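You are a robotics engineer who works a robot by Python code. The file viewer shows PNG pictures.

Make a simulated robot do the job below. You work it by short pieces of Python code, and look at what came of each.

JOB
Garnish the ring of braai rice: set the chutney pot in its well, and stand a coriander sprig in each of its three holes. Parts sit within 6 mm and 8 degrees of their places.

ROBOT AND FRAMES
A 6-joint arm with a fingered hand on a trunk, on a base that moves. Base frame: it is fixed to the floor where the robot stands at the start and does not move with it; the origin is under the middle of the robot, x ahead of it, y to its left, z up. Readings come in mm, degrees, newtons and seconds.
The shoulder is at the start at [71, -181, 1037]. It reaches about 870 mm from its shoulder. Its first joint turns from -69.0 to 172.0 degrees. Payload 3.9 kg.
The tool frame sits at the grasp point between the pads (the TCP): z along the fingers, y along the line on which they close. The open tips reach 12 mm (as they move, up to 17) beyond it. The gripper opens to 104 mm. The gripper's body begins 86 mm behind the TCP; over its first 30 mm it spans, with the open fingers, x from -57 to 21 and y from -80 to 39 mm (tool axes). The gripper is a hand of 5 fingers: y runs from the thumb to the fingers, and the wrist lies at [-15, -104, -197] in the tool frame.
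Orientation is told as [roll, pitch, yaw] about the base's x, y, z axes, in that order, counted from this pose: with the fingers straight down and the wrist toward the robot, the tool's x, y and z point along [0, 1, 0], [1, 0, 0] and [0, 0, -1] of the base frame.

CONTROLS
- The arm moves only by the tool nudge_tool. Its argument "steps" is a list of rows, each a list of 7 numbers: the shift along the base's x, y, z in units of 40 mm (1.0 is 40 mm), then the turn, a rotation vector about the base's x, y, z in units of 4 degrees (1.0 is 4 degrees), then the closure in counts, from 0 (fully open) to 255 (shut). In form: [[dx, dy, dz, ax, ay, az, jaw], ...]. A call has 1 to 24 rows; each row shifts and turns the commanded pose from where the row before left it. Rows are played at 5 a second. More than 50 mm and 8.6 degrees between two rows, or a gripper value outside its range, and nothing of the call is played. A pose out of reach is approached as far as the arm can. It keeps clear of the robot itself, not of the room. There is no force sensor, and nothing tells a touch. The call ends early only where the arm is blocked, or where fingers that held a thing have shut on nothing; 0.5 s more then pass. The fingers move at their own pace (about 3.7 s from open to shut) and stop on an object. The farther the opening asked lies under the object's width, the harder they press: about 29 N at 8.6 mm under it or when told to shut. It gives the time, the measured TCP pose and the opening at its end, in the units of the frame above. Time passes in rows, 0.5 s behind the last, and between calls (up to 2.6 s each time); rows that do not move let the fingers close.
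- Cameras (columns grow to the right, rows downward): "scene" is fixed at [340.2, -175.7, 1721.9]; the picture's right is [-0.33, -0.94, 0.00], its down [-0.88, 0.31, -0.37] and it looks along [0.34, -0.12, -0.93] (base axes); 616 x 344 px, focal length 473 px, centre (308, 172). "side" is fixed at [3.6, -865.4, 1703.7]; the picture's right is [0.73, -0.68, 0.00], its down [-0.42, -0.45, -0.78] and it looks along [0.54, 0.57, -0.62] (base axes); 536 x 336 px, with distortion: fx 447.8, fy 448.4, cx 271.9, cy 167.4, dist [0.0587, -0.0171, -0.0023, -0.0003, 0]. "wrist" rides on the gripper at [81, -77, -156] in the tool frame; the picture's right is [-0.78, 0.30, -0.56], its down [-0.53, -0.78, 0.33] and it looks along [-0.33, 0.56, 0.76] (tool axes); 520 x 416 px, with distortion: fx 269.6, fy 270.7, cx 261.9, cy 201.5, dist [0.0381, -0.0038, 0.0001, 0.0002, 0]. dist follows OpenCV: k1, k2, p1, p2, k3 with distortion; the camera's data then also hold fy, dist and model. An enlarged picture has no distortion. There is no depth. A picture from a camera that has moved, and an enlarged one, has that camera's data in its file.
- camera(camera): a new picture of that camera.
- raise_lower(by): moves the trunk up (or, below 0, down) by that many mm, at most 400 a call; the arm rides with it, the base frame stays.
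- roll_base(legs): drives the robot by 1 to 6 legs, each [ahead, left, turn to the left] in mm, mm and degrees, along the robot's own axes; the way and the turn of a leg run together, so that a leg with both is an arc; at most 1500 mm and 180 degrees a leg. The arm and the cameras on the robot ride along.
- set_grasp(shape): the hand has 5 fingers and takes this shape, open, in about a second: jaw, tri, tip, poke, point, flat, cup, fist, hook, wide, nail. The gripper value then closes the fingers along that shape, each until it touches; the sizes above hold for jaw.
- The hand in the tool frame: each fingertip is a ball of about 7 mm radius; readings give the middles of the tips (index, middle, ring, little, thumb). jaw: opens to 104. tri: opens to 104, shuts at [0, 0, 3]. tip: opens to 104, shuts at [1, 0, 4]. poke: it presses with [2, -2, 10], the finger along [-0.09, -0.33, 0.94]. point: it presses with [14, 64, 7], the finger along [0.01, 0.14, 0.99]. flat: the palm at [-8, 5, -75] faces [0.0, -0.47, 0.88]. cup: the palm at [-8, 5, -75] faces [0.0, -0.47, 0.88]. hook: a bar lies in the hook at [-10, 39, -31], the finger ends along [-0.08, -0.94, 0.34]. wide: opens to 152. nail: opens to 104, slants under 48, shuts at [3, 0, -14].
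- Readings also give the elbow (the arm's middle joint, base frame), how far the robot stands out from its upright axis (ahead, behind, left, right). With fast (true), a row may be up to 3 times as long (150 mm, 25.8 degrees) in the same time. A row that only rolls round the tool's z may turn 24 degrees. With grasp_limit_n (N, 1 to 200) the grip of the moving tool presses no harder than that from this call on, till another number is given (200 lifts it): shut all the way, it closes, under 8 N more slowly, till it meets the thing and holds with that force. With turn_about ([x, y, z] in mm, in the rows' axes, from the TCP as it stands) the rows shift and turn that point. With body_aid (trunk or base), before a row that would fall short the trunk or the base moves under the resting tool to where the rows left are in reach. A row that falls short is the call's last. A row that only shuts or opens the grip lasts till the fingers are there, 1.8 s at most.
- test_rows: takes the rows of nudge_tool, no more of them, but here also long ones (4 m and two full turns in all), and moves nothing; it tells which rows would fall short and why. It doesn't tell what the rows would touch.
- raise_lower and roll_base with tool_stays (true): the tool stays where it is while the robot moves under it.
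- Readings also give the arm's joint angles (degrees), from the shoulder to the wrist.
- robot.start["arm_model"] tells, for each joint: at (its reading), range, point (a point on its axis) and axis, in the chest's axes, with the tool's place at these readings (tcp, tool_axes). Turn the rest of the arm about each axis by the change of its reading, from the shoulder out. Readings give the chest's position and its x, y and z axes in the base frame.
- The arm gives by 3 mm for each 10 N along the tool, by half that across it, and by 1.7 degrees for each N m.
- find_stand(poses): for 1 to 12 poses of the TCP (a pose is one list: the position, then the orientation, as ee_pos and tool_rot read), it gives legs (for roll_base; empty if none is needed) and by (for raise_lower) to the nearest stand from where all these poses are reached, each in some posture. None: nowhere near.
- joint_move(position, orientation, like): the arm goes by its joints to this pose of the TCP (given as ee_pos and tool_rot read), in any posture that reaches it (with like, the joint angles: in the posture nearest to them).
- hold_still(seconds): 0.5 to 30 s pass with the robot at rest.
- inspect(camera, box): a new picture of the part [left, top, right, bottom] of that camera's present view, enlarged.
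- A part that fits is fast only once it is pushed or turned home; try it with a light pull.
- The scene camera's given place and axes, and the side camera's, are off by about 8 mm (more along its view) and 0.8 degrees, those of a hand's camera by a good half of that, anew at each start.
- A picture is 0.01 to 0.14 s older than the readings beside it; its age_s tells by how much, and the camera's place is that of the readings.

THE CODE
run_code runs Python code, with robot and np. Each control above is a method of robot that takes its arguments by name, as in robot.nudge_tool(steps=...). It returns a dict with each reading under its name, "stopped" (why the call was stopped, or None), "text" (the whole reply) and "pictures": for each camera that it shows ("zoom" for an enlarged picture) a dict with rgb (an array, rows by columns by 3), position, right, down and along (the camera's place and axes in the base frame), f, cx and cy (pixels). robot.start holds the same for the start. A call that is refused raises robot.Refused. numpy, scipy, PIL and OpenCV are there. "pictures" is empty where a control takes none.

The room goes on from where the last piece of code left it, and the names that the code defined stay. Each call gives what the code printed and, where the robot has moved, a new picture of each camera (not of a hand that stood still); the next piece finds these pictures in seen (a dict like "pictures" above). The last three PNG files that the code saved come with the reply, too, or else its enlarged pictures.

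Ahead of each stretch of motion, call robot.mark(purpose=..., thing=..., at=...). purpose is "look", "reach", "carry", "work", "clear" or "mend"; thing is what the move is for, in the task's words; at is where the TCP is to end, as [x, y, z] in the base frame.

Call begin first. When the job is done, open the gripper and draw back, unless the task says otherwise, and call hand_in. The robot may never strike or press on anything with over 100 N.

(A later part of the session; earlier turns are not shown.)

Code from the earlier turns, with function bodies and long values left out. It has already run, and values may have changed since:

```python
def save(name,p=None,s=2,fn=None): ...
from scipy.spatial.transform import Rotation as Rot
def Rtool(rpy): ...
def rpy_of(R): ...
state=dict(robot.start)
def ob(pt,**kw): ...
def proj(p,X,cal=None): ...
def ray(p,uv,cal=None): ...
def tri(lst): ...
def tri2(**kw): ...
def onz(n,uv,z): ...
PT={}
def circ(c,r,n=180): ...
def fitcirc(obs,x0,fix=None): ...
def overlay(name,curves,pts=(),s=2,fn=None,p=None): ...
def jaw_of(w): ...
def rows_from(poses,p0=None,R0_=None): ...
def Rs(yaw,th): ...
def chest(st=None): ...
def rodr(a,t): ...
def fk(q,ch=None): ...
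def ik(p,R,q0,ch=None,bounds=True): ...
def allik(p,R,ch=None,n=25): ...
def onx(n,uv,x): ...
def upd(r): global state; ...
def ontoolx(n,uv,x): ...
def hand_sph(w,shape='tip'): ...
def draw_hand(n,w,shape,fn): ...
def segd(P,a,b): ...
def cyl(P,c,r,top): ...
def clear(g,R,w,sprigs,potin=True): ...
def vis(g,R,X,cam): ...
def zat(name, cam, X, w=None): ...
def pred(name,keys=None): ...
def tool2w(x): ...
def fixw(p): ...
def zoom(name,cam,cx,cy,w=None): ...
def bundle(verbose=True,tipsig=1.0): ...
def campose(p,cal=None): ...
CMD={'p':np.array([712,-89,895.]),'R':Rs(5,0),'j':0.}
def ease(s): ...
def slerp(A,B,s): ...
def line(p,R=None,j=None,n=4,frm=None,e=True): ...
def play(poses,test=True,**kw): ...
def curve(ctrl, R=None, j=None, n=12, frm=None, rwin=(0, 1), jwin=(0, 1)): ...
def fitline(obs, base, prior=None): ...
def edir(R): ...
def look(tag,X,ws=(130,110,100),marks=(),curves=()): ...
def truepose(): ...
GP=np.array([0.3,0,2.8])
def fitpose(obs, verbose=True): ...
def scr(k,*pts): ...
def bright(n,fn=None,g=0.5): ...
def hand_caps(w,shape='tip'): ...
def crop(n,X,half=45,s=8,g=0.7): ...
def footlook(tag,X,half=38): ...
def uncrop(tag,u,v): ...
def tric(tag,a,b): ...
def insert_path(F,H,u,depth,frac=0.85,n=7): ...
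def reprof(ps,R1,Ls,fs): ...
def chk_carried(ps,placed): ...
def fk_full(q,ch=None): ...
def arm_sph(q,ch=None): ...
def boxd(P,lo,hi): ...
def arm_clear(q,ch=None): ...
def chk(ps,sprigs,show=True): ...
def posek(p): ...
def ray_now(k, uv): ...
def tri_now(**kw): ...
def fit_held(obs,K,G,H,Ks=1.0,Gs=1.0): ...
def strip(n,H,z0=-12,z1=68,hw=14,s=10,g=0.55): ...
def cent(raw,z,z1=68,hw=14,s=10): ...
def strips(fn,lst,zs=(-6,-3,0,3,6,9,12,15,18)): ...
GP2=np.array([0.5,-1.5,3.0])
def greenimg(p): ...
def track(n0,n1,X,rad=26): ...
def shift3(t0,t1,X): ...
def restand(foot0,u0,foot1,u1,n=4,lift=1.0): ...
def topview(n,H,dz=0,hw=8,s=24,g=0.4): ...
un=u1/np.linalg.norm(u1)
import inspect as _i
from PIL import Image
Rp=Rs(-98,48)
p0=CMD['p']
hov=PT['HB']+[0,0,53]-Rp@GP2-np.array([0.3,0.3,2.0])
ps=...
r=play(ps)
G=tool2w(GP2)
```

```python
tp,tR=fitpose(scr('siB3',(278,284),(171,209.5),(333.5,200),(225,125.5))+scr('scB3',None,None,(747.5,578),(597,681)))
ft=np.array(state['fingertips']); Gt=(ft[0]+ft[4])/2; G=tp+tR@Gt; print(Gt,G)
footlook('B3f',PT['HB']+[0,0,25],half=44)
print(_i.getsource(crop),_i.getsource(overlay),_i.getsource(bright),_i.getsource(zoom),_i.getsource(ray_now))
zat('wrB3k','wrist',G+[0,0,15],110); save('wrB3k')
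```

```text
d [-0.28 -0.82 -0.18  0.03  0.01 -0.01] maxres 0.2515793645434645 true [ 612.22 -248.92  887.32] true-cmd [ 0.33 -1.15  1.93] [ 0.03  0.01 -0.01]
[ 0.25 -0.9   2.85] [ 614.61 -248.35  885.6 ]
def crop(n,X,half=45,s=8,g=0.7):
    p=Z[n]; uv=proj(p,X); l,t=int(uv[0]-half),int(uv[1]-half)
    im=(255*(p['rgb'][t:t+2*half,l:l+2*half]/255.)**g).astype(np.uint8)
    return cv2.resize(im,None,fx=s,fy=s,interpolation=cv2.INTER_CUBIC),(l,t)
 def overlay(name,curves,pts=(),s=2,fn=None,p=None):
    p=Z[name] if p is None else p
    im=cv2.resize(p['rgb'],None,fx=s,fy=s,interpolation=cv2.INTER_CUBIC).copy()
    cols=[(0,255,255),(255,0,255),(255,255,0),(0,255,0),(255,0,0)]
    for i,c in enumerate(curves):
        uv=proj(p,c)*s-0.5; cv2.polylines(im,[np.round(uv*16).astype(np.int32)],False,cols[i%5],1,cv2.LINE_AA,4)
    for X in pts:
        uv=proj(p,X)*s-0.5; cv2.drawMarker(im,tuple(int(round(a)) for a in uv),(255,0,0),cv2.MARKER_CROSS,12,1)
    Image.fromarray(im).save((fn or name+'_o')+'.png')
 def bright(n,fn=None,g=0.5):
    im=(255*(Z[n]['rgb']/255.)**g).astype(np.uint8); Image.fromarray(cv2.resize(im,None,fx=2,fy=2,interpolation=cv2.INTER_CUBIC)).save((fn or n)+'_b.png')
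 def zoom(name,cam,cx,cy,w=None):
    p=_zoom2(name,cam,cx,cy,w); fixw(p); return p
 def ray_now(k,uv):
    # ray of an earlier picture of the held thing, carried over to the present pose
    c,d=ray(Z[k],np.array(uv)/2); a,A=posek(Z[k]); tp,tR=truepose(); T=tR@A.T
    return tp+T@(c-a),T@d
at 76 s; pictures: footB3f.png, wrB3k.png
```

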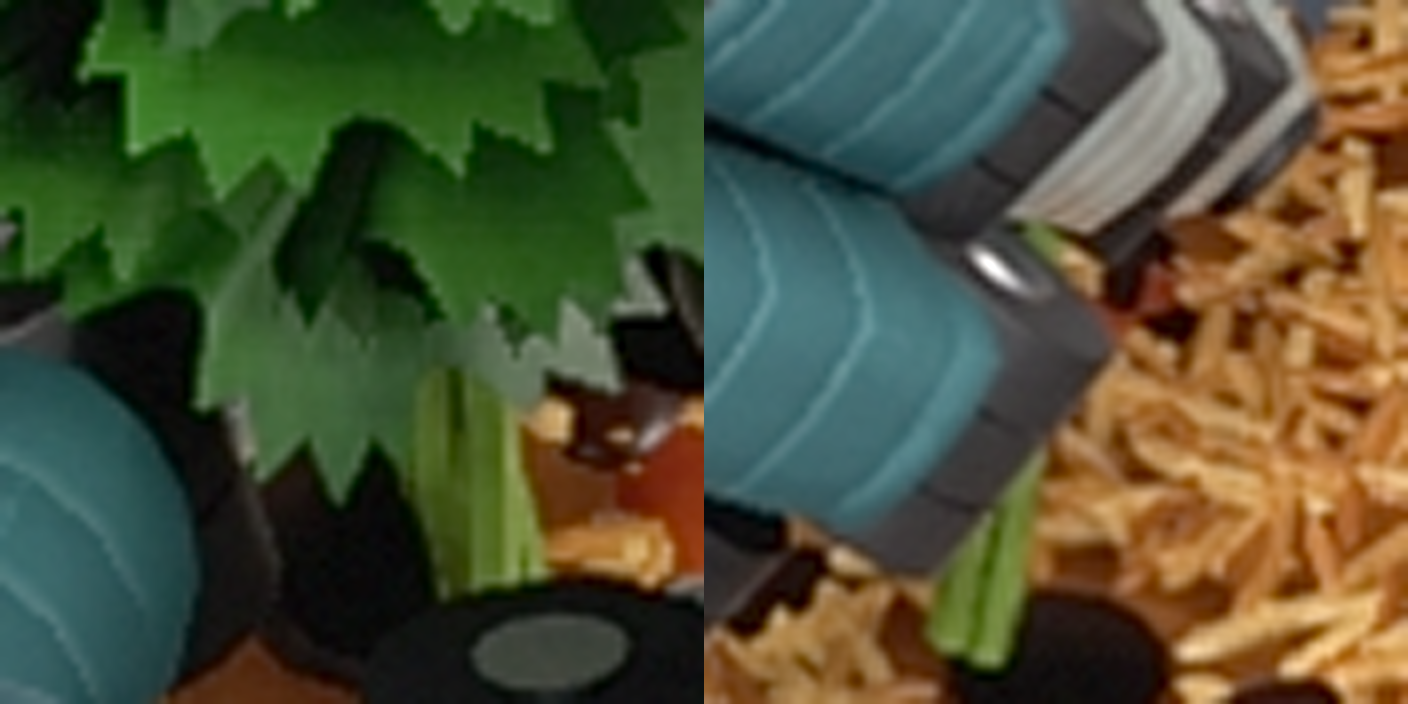

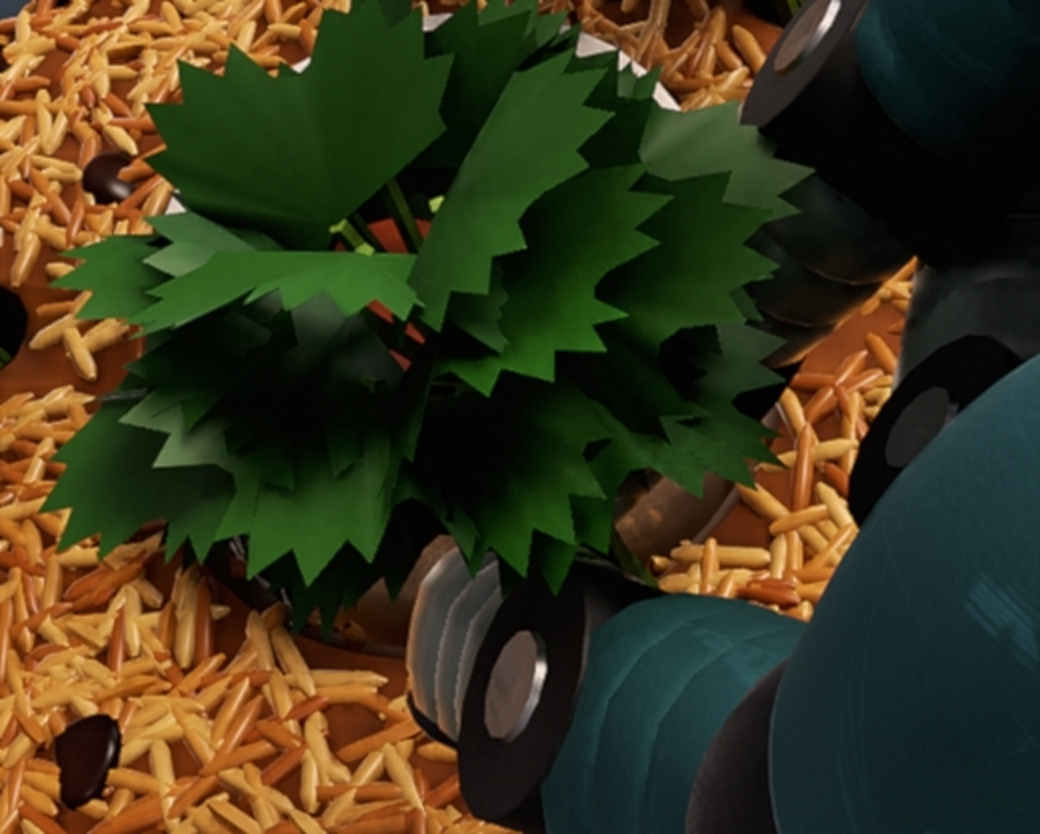

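```python
K,res=tri2(scB3=(624,98),wrB3k=(383,228),siB3=(635,172)); print('K',K,res)
print(tri2(scB3=(624,98),wrB3k=(383,228)))
obs=[uncrop('B3f',466,400)+(0.4,),uncrop('B3f',487,560)+(0.4,),uncrop('B3f',971,635)+(0.3,),uncrop('B3f',985,565)+(0.3,)]
P,u=fit_held(obs,K,G,PT['HB'],Ks=1.2,Gs=2.0)
# foot height
k,uv=uncrop('B3f',969,645); c,d=ray_now(k,uv)
A=np.c_[u,-d]; t=np.linalg.lstsq(A,c-P,rcond=None)[0]; F=P+u*t[0]; print('F',F,F-PT['HB'],'at grip',P+u*(G[2]-PT['HB'][2])-G, 'K-F',np.linalg.norm(K-F))
ln=np.array([F,F+u*75])
for n in ('scB3','siB3','wrB3k'): overlay(n,[ln],[F,K,G])
```

```text
K [ 615.27 -248.1   926.1 ] [0.66 0.63 1.07]
(array([ 615.25, -247.76,  927.58]), array([0.14, 0.14]))
x [-10.73  -2.7 ] [7.23 0.36] sd [0.59 0.5  0.02 0.02] res [-0.33  0.05  0.58 -0.44  0.59 -0.29 -1.87 -0.18]
F [ 605.51 -248.97  843.1 ] [-9.43 -2.63 10.34] at grip [-3.74 -0.36  0.  ] K-F 83.57519658929745
at 76 s; pictures: scB3_o.png, siB3_o.png, wrB3k_o.png
```

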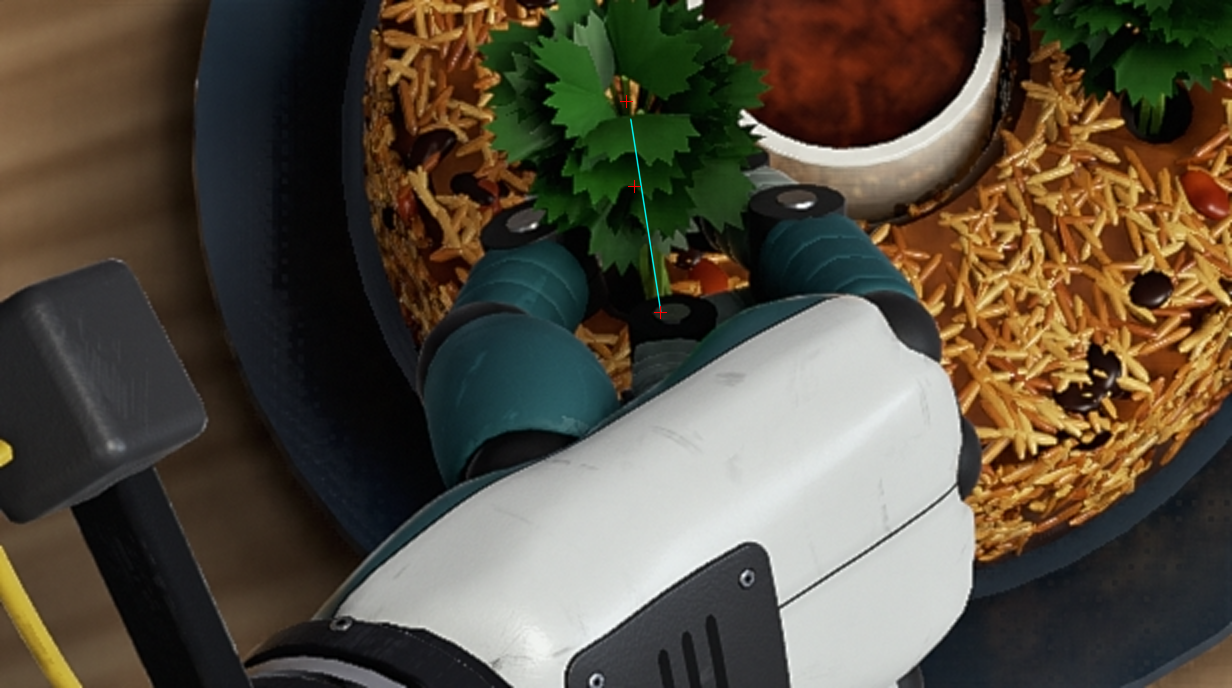

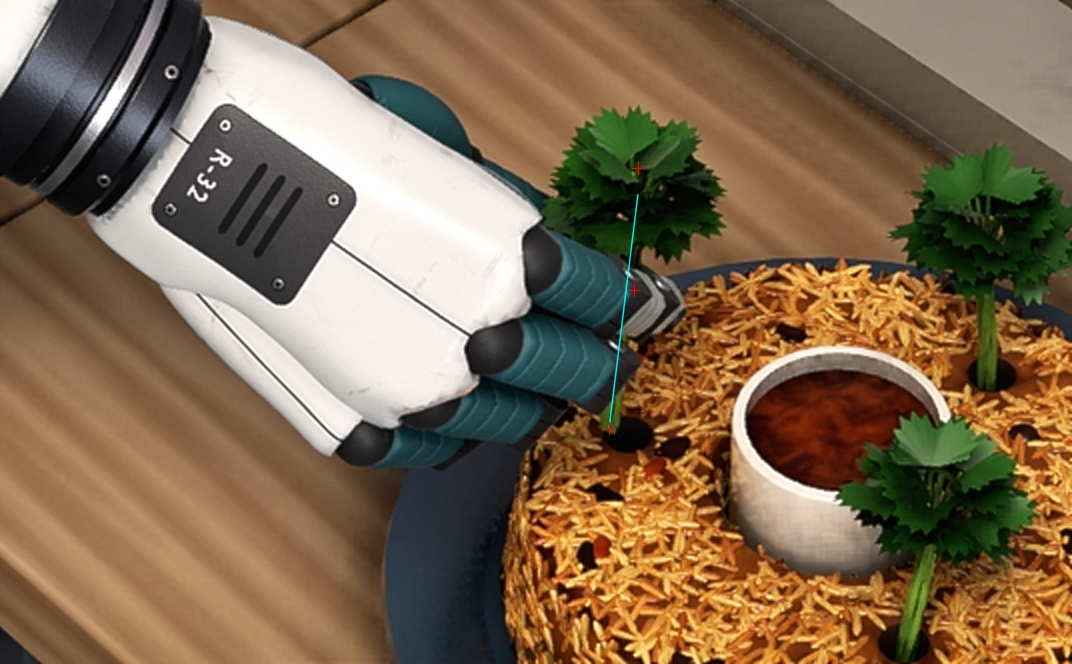

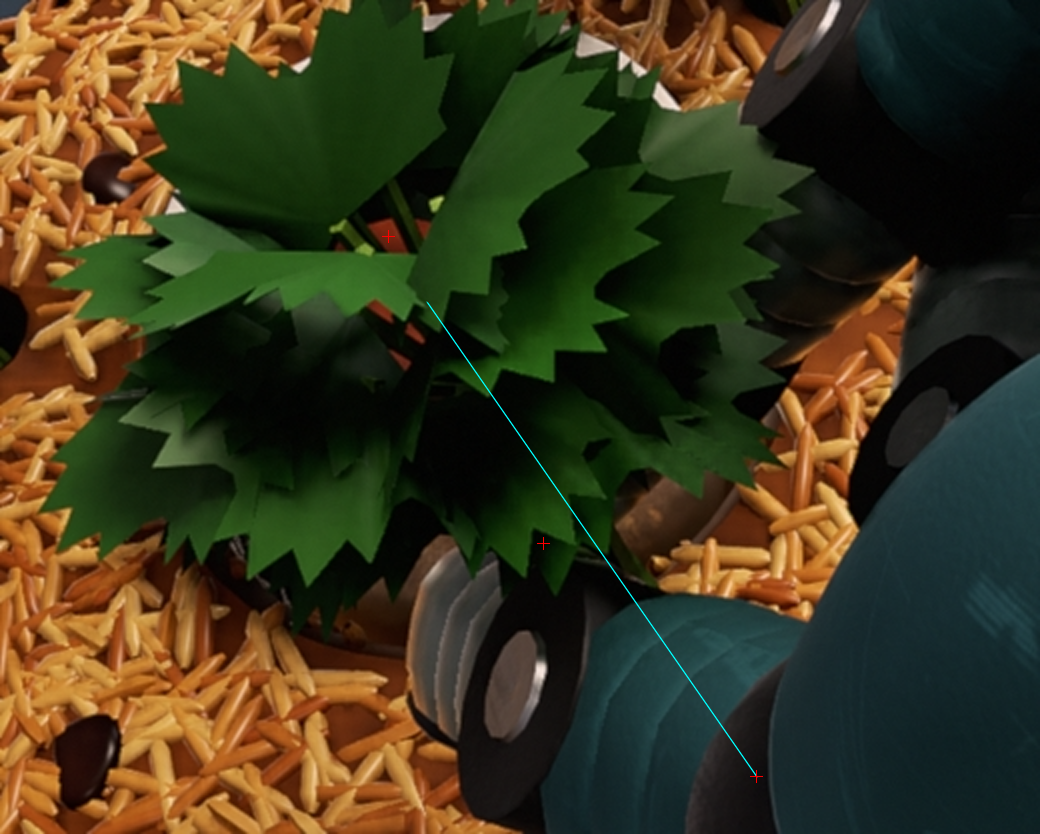

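```python
az=np.radians(14); e15=np.array([np.cos(az),np.sin(az),0]); uf=e15*np.tan(np.radians(3.0))+[0,0,1]
def align(a,b):
    a=a/np.linalg.norm(a); b=b/np.linalg.norm(b); ax=np.cross(a,b); return Rot.from_rotvec(ax/np.linalg.norm(ax)*np.arcsin(np.linalg.norm(ax))).as_matrix()
Ra=CMD['R'].copy(); Rb=align(u,uf)@Ra; ftc=(F-CMD['p'])@Ra; H=PT['HB']; ut=(u/np.linalg.norm(u))@tR; Ft=(F-tp)@tR; Kt=(K-tp)@tR
zs=[9.8,8,4.5,-1,-8,-15,-21,-25.5,-27.5]; al=[0.35,0.8,1,1,1,1,1,1,1]; ps=[]
for z,a in zip(zs,al):
    tgt=H+uf*(z+14.5)-[0,0,14.5] if z<-2 else H+e15*0.6+[0,0,z]
    f=np.r_[F[:2]+(tgt[:2]-F[:2])*a,H[2]+z]; R=slerp(Ra,Rb,a); ps.append((f-R@ftc,R,255.)); print(f-H)
print(rpy_of(Rb)); chk(ps,['HA','HC']); chk([(ps[-1][0],Rb,jaw_of(19))],['HA','HC'])
print(robot.test_rows(steps=rows_from(ps))['text'])
```

```text
[-5.92 -1.66  9.8 ]
[-1.42 -0.41  8.  ]
[0.58 0.15 4.5 ]
[ 0.58  0.15 -1.  ]
[ 0.33  0.08 -8.  ]
[ -0.03  -0.01 -15.  ]
[ -0.33  -0.08 -21.  ]
[ -0.56  -0.14 -25.5 ]
[ -0.66  -0.16 -27.5 ]
[ 52.29   0.24 -97.92]
[ 614. -247.  885.] 0 [264, 194, 53, 186, 39, 31, 68, 131, 45] [ 26.  -0.  93. -45. -75. 112.] 0.0
[ 617. -245.  883.] 0 [261, 191, 53, 182, 34, 29, 67, 126, 43] [ 25.  -0.  93. -46. -72. 114.] 0.0
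[ 619. -245.  880.] 0 [260, 190, 53, 180, 30, 26, 66, 120, 41] [ 24.  -0.  92. -46. -71. 116.] 0.0
[ 619. -245.  874.] 0 [260, 190, 52, 178, 25, 22, 64, 115, 40] [ 24.  -0.  91. -47. -70. 116.] 0.0
[ 618. -245.  867.] 0 [260, 190, 52, 176, 18, 18, 62, 109, 39] [ 24.  -0.  91. -47. -69. 117.] 0.0
[ 618. -245.  860.] 0 [260, 190, 52, 174, 12, 15, 60, 102, 39] [ 23.  -0.  90. -47. -69. 118.] 0.0
[ 618. -245.  854.] 0 [261, 191, 52, 173, 8, 14, 59, 97, 38] [ 23.  -0.  89. -47. -68. 119.] 0.0
[ 618. -245.  850.] 0 [261, 191, 53, 172, 5, 14, 57, 92, 37] [ 22.  -0.  89. -48. -67. 120.] 0.0
[ 617. -245.  848.] 0 [261, 191, 53, 172, 3, 13, 57, 90, 36] [ 22.  -0.  89. -48. -67. 120.] 0.0
min {'wall': 260, 'onion': 190, 'sprig': 52, 'rack': 172, 'ring': 3, 'pot': 13, 'Ltable': 57, 'table': 90, 'disp': 36}
[ 617. -245.  848.] 19 [260, 189, 43, 171, 3, 6, 57, 90, 36] [ 22.  -0.  89. -48. -67. 120.] 0.0
min {'wall': 260, 'onion': 189, 'sprig': 43, 'rack': 171, 'ring': 3, 'pot': 6, 'Ltable': 57, 'table': 90, 'disp': 36}
every row is in reach
fingertips at the last pose, as now bent (base frame): [[621.0, -251.0, 848.0], [572.0, -234.0, 876.0], [556.0, -230.0, 867.0], [544.0, -227.0, 861.0], [621.0, -236.0, 848.0]]
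at 76 s; pictures: scene, wrist, side
```

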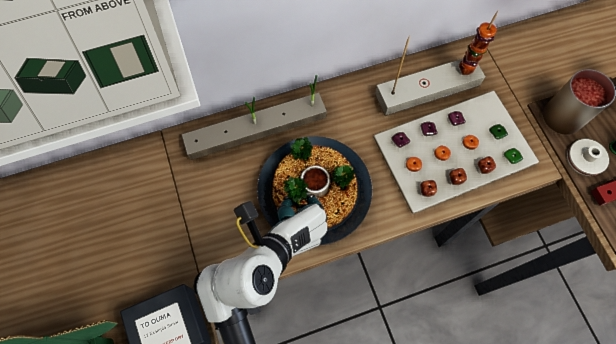

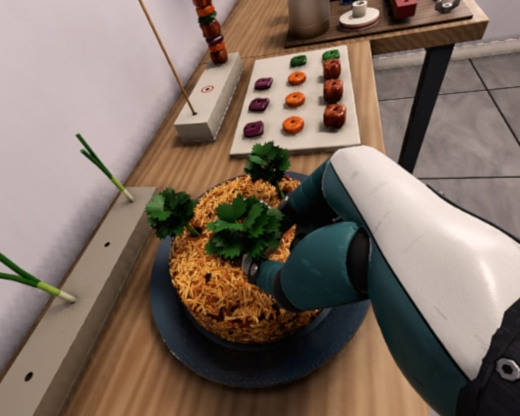

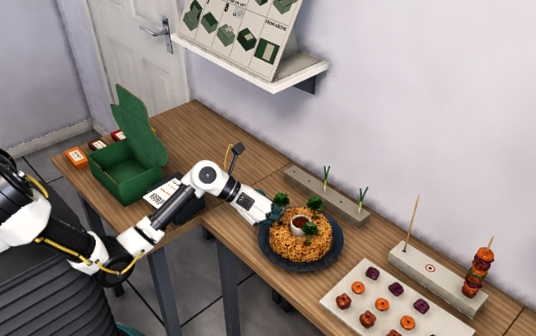

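```python
robot.mark(purpose='carry',thing='coriander sprig',at=[float(v) for v in ps[-1][0]])
r=play(ps)
G=tool2w(GP2)
look('B4',G+[-25,10,0],ws=(130,110,100),marks=[PT['HB']])
zat('wrB4k','wrist',G+[0,0,15],110); save('wrB4k')
```

```text
clock: 78.2
ee_pos: [618.2, -245.4, 848.6]
tool_rot: [52.4, 0.3, -97.9]
opening: 0.2
shape: tip
fingertips: [[2.2, 3.8, 4.5], [-7.8, -3.8, -53.6], [-25.3, -6.0, -61.3], [-36.6, -6.9, -66.6], [1.1, -7.7, 3.7]]
joint angles: [22.3, -0.5, 0.0, 89.2, -48.2, -67.5, 119.7]
elbow: [179.8, -77.7, 861.8]
joints allow a turn about the tool's z of: [70.0, -90.0]
trunk travel left (down, up): [-276.0, 181.0]
robot x, y, heading: [20.5, 101.0, 0.2]
stands out: [614.0, 302.0, 284.0, 381.0]
chest position: [15.6, 99.1, 1169.7]
chest axes: [[0.9959, 0.0019, -0.0901], [-0.0018, 1.0, 0.0021], [0.0901, -0.002, 0.9959]]
stopped None cmd [ 617.48 -245.03  847.9 ] [ 52.29   0.24 -97.92] err [ 0.72 -0.37  0.7 ] [ 0.05 -0.12  0.02]
wrB4 {'HB': (345.6, 372.4)}
scB4 {'HB': (652.3, 252.6), 'HC': (1179.6, 77.0), 'h_s3': (746.0, 625.1)}
siB4 {'HA': (980.9, 299.9), 'HB': (617.1, 360.0), 'HC': (892.6, 568.9), 'h_s1': (269.5, 340.5), 'h_s2': (162.5, 272.8), 'h_s3': (319.2, 257.8), 'h_s4': (209.9, 190.0)}
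at 78 s; pictures: scene, wrist, side, scB4_o.png, siB4_o.png, wrB4k.png
```

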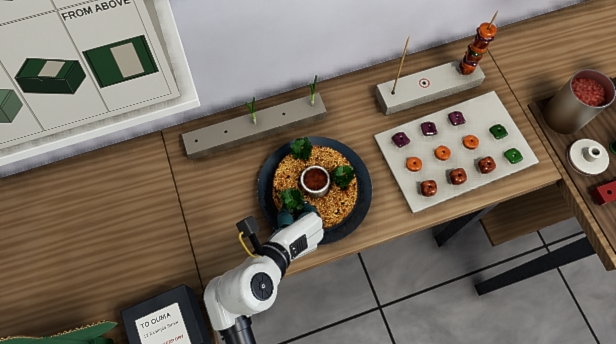

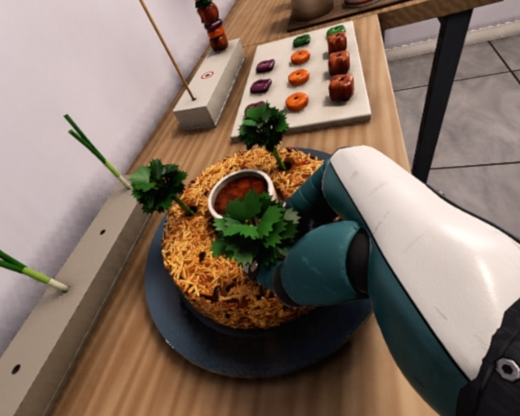

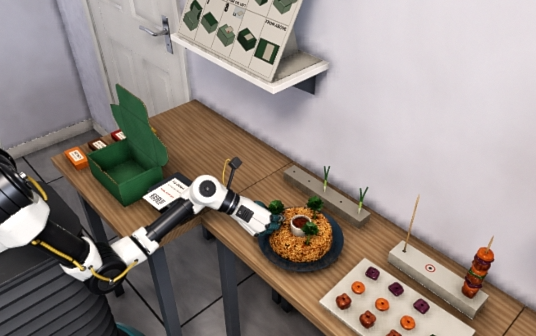

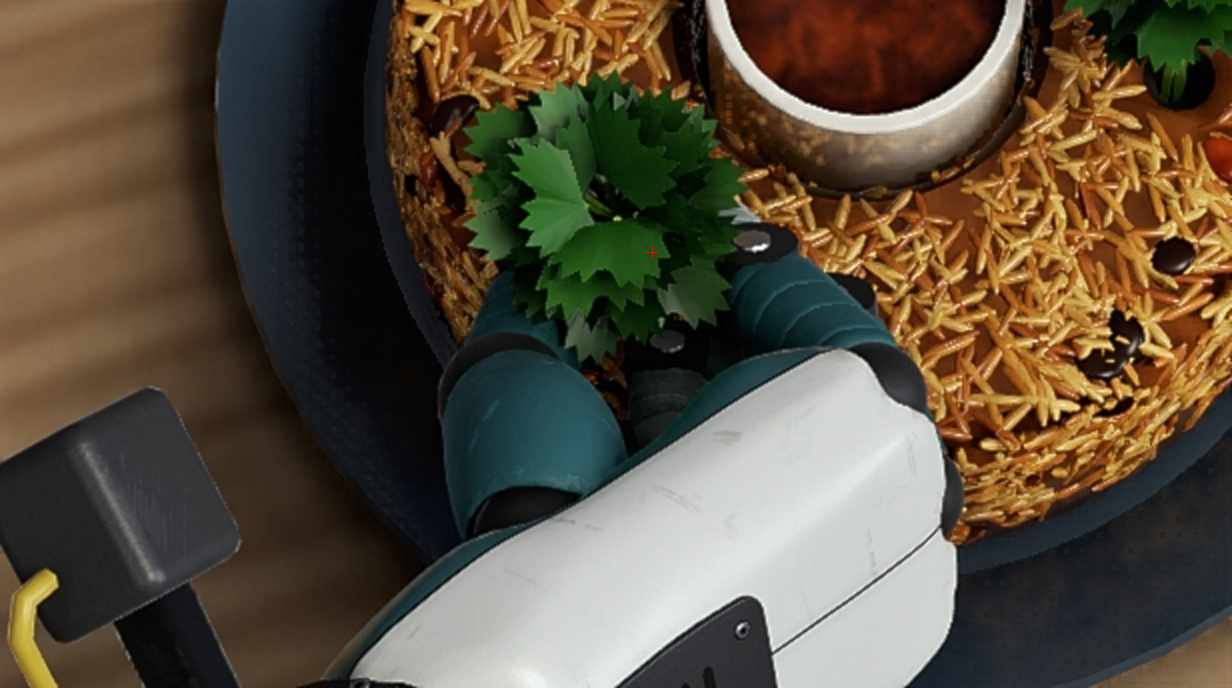

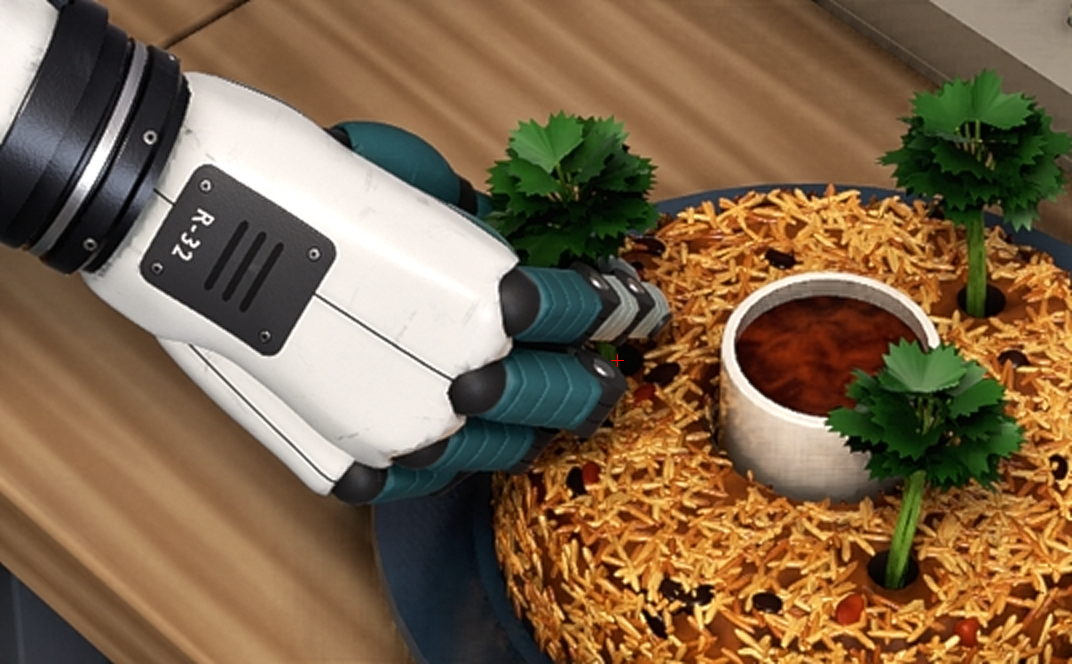

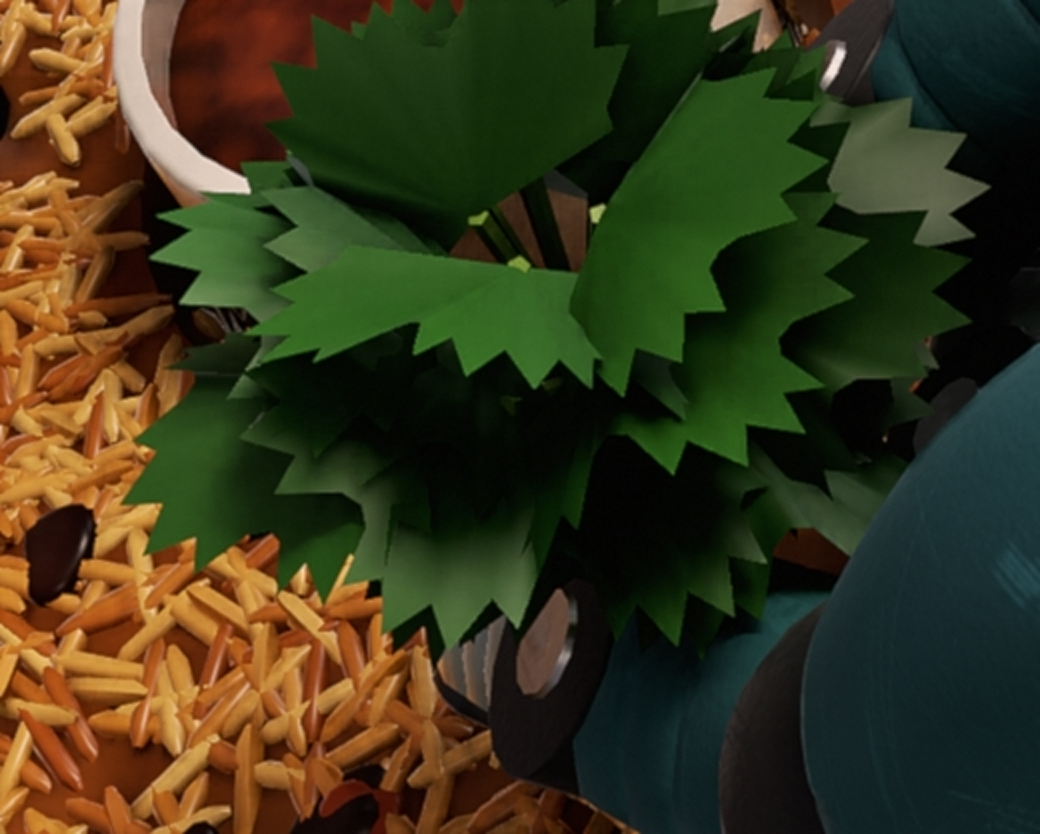

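```python
tp,tR=fitpose(scr('siB4',(265,335.5),(157.5,267.5),(314,254),(205.5,185.5))+scr('scB4',None,None,(743,629.5),None))
K4,res=tri2(scB4=(612,203),wrB4k=(535,235)); print(K4,K4-H,res)
K4,res=tri2(scB4=(612,203),wrB4k=(535,235),siB4=(565,175)); print(K4,K4-H,res)
footlook('B4f',PT['HB']+[0,0,10],half=44)
footlook('B4k',K4,half=44)
ft=np.array(state['fingertips']); print(tp+ft@tR.T-H)
```

```text
d [-0.77  0.77  1.35  0.01  0.03 -0.04] maxres 0.18474123761588673 true [ 617.43 -244.63  849.95] true-cmd [-0.05  0.39  2.04] [ 0.06 -0.09 -0.02]
[ 605.74 -237.56  896.52] [-9.2   8.78 63.76] [0.33 0.33]
[ 605.16 -236.97  897.86] [-9.77  9.37 65.1 ] [0.57 0.46 0.29]
[[  6.83  -2.73  16.16]
 [-43.76  11.85  43.75]
 [-60.07  16.4   34.61]
 [-70.93  18.85  28.9 ]
 [  7.13   8.84  15.84]]
at 78 s; pictures: footB4f.png, footB4k.png
```

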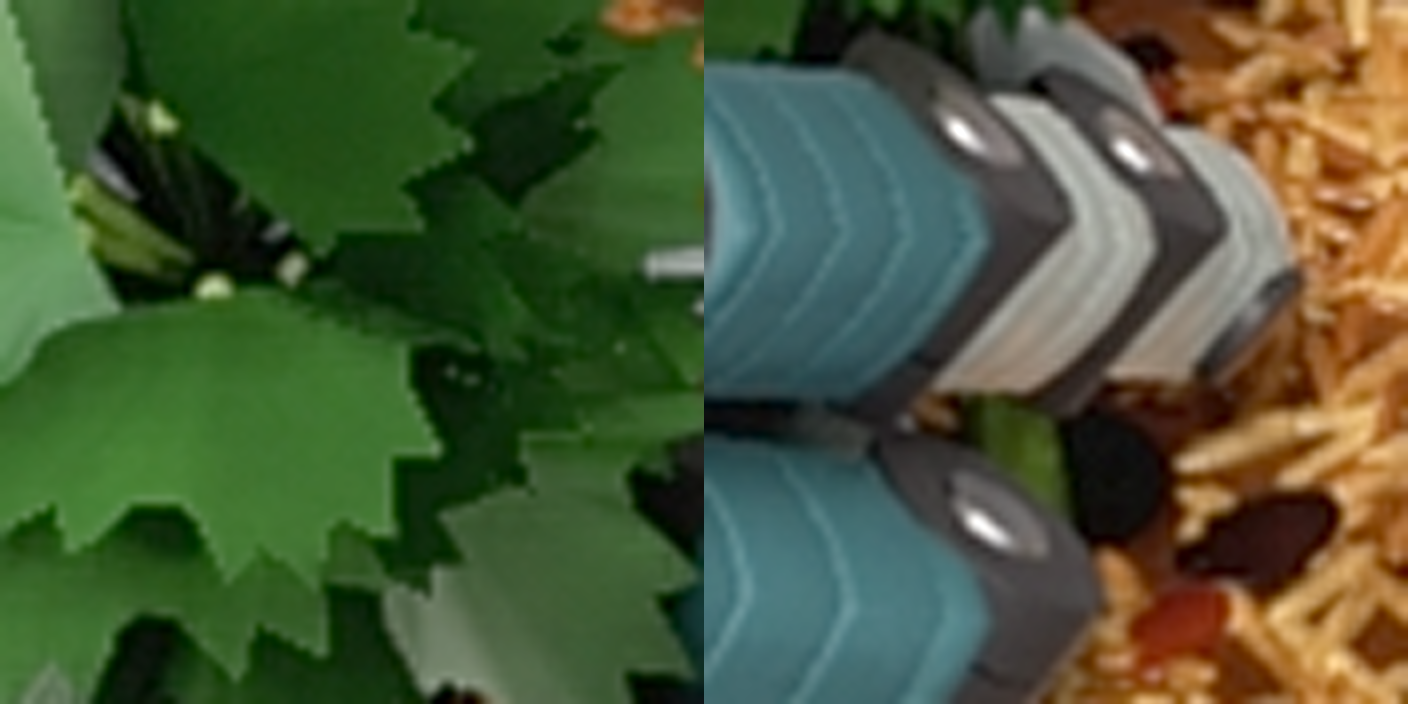

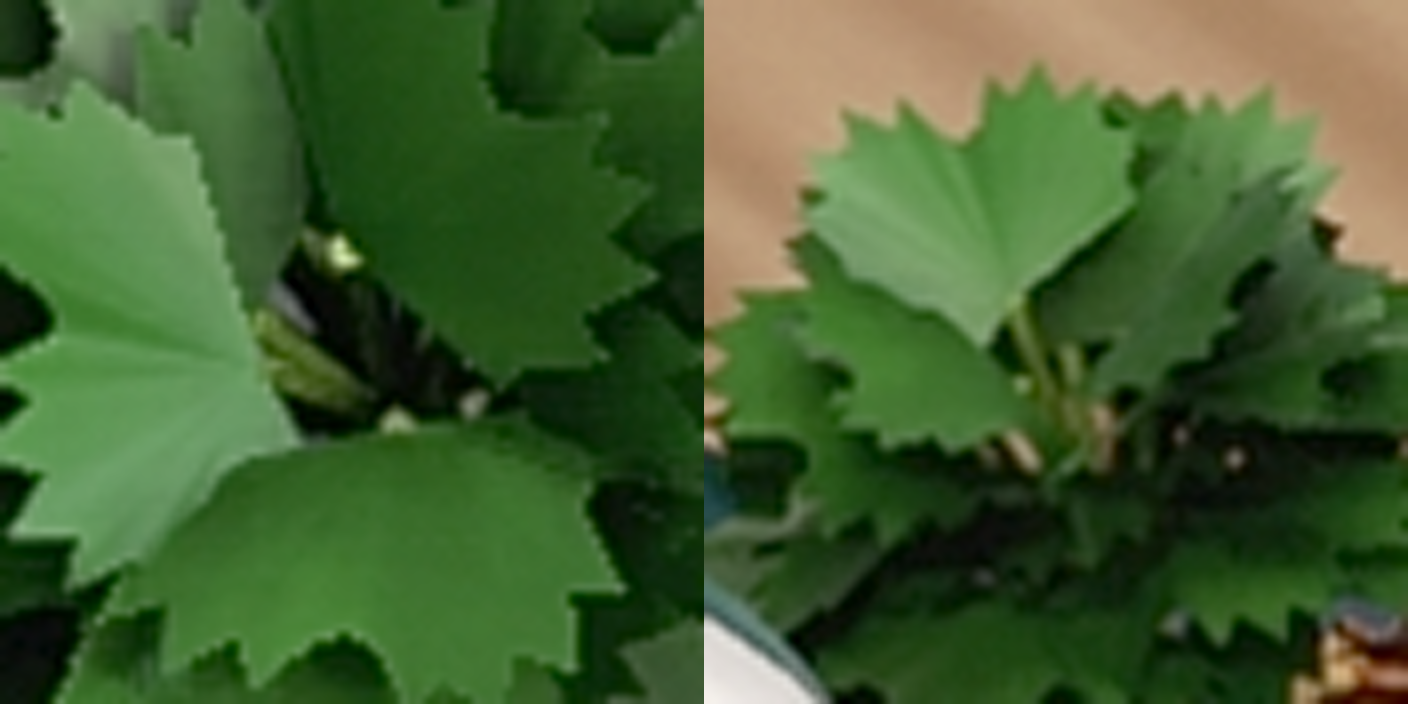

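```python
robot.mark(purpose='clear',thing='coriander sprig',at=[float(v) for v in CMD['p']])
r=play([(CMD['p'].copy(),CMD['R'].copy(),jaw_of(17))])
G=tool2w(GP2)
look('B5',G+[-25,10,0],ws=(130,110,100),marks=[PT['HB']])
zat('wrB5k','wrist',G+[0,0,15],110); save('wrB5k')
```

```text
clock: 79.7
ee_pos: [618.1, -245.4, 848.7]
tool_rot: [52.2, 0.3, -97.9]
opening: 15.7
shape: tip
fingertips: [[0.2, 16.2, 3.3], [-7.3, -4.0, -48.0], [-24.7, -6.2, -56.1], [-36.4, -7.8, -61.2], [1.0, -16.3, 3.4]]
joint angles: [22.3, -0.5, 0.0, 89.2, -48.2, -67.5, 119.7]
elbow: [179.8, -77.7, 861.8]
joints allow a turn about the tool's z of: [70.0, -90.0]
trunk travel left (down, up): [-276.0, 181.0]
robot x, y, heading: [20.5, 101.0, 0.2]
stands out: [615.0, 302.0, 284.0, 387.0]
chest position: [15.5, 99.1, 1169.7]
chest axes: [[0.9959, 0.0019, -0.0901], [-0.0018, 1.0, 0.0021], [0.0901, -0.0019, 0.9959]]
stopped None cmd [ 617.48 -245.03  847.9 ] [ 52.29   0.24 -97.92] err [ 0.62 -0.37  0.8 ] [0.08 0.08 0.02]
wrB5 {'HB': (344.3, 372.9)}
scB5 {'HB': (652.3, 252.6), 'HC': (1179.6, 77.0), 'h_s3': (745.9, 623.5)}
siB5 {'HA': (980.9, 299.9), 'HB': (617.1, 360.0), 'HC': (892.6, 568.9), 'h_s1': (269.8, 339.0), 'h_s2': (162.8, 271.1), 'h_s3': (319.6, 256.4), 'h_s4': (210.5, 188.3)}
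at 80 s; pictures: scene, wrist, side, scB5_o.png, siB5_o.png, wrB5k.png
```

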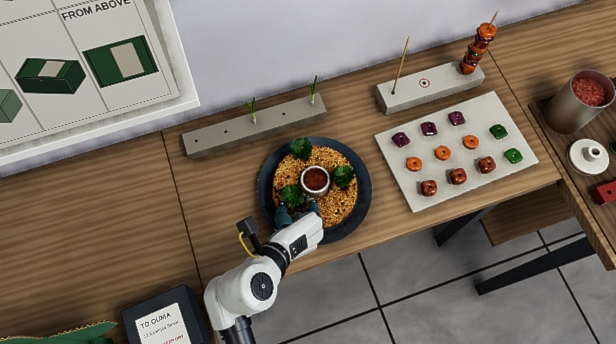

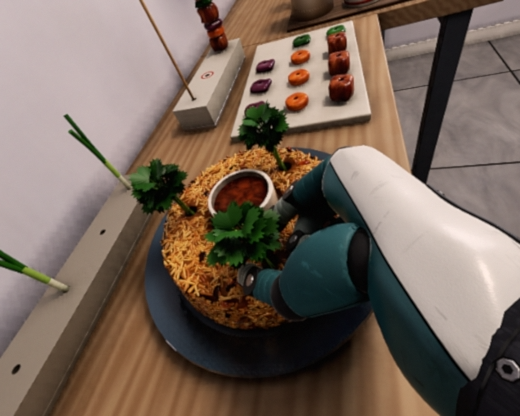

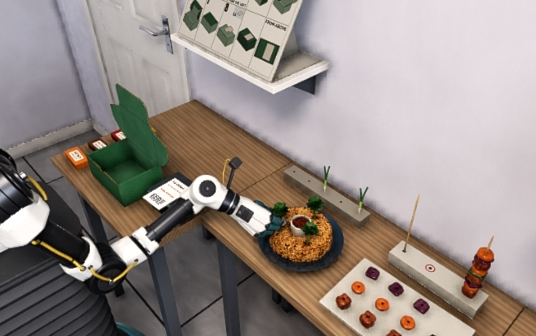

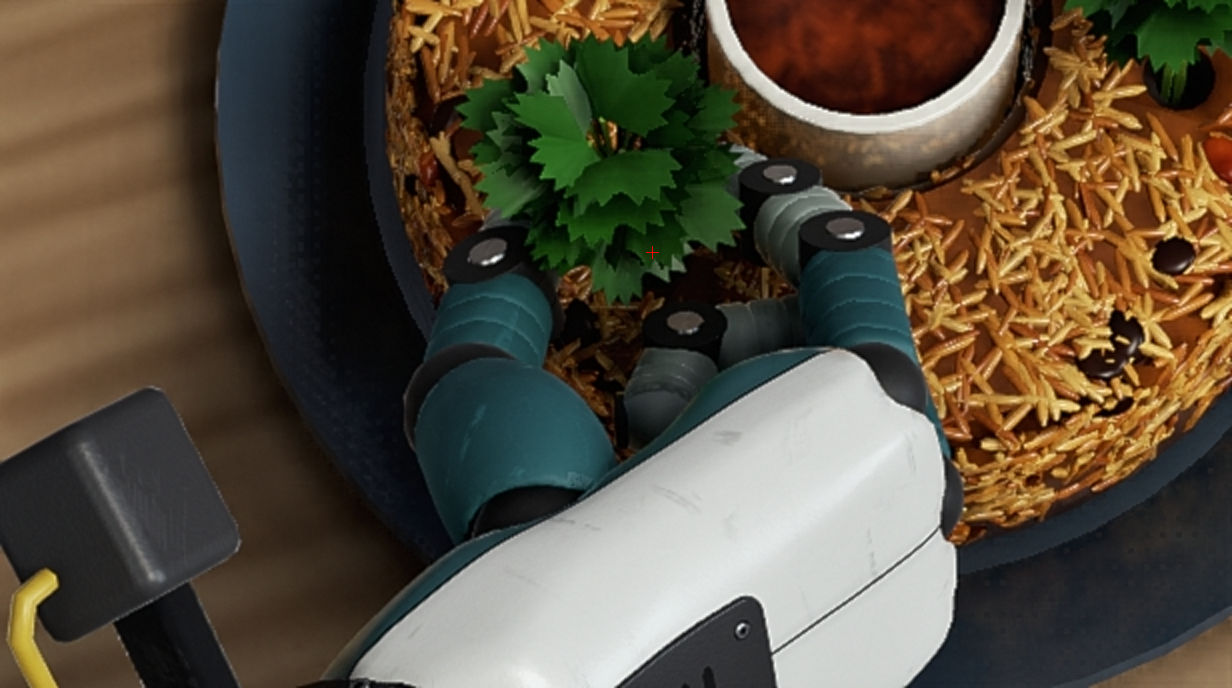

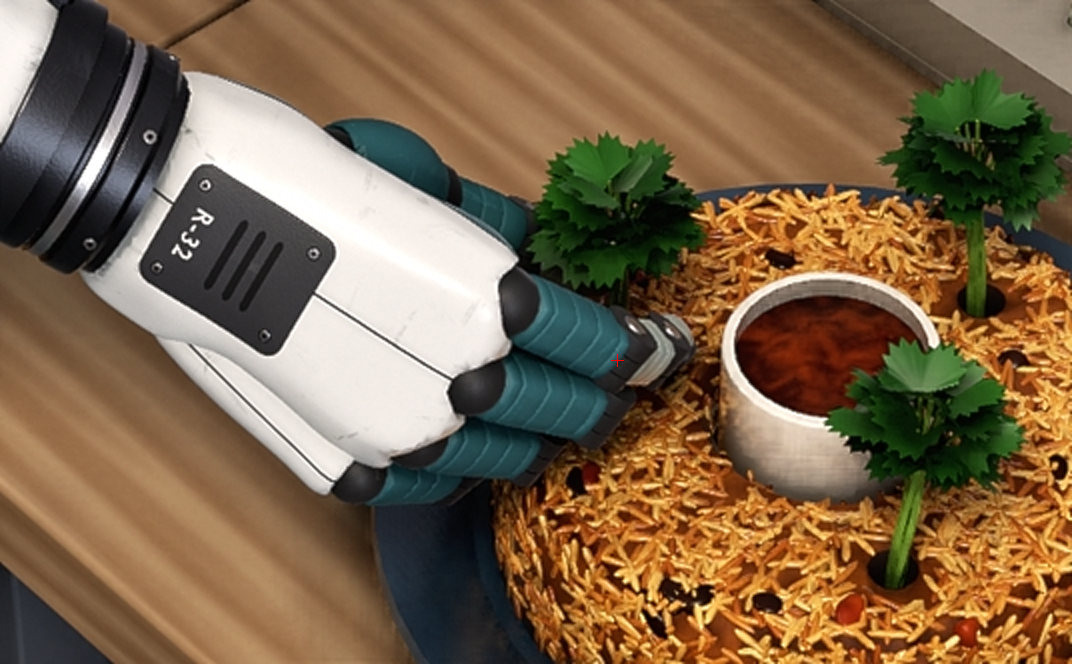

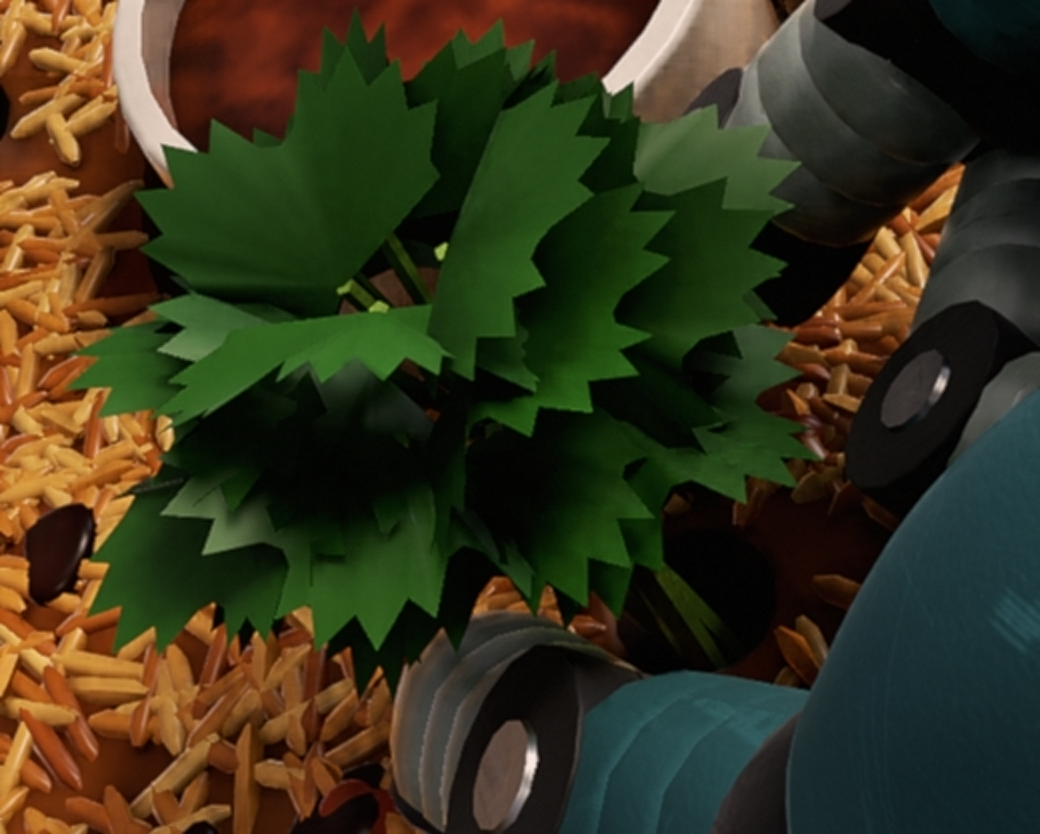

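```python
tp,tR=fitpose(scr('siB5',(265,335),(157.5,267),(314,253.5),(205.5,185))+scr('scB5',None,None,(743,629.5),None))
K5,res=tri2(scB5=(607,135),wrB5k=(392,280)); print(K5,K5-H,res)
K5b,res=tri2(scB5=(607,135),wrB5k=(392,280),siB5=(614,197)); print(K5b,K5b-H,res)
for Kk in (K5,K5b):
    d=Kk-(H-[0,0,15.5]); print('lean',np.degrees(np.arctan(np.hypot(*d[:2])/d[2])),'az',np.degrees(np.arctan2(d[1],d[0])))
footlook('B5k',K5,half=44)
zat('wrB5h','wrist',H+[0,0,3],87); bright('wrB5h',g=0.45)
```

```text
d [-0.89  0.79  1.09  0.01  0.01 -0.03] maxres 0.1578928061762286 true [ 617.21 -244.61  849.79] true-cmd [-0.27  0.41  1.89] [ 0.08  0.09 -0.01]
[ 619.97 -241.6   885.88] [ 5.04  4.74 53.12] [0.35 0.35]
[ 619.36 -241.4   885.55] [ 4.42  4.94 52.79] [1.02 0.48 1.42]
lean 5.756692208685854 az 43.28697877660741
lean 5.547354388789505 az 48.17564404475971
at 80 s; pictures: footB5k.png, wrB5h_b.png
```

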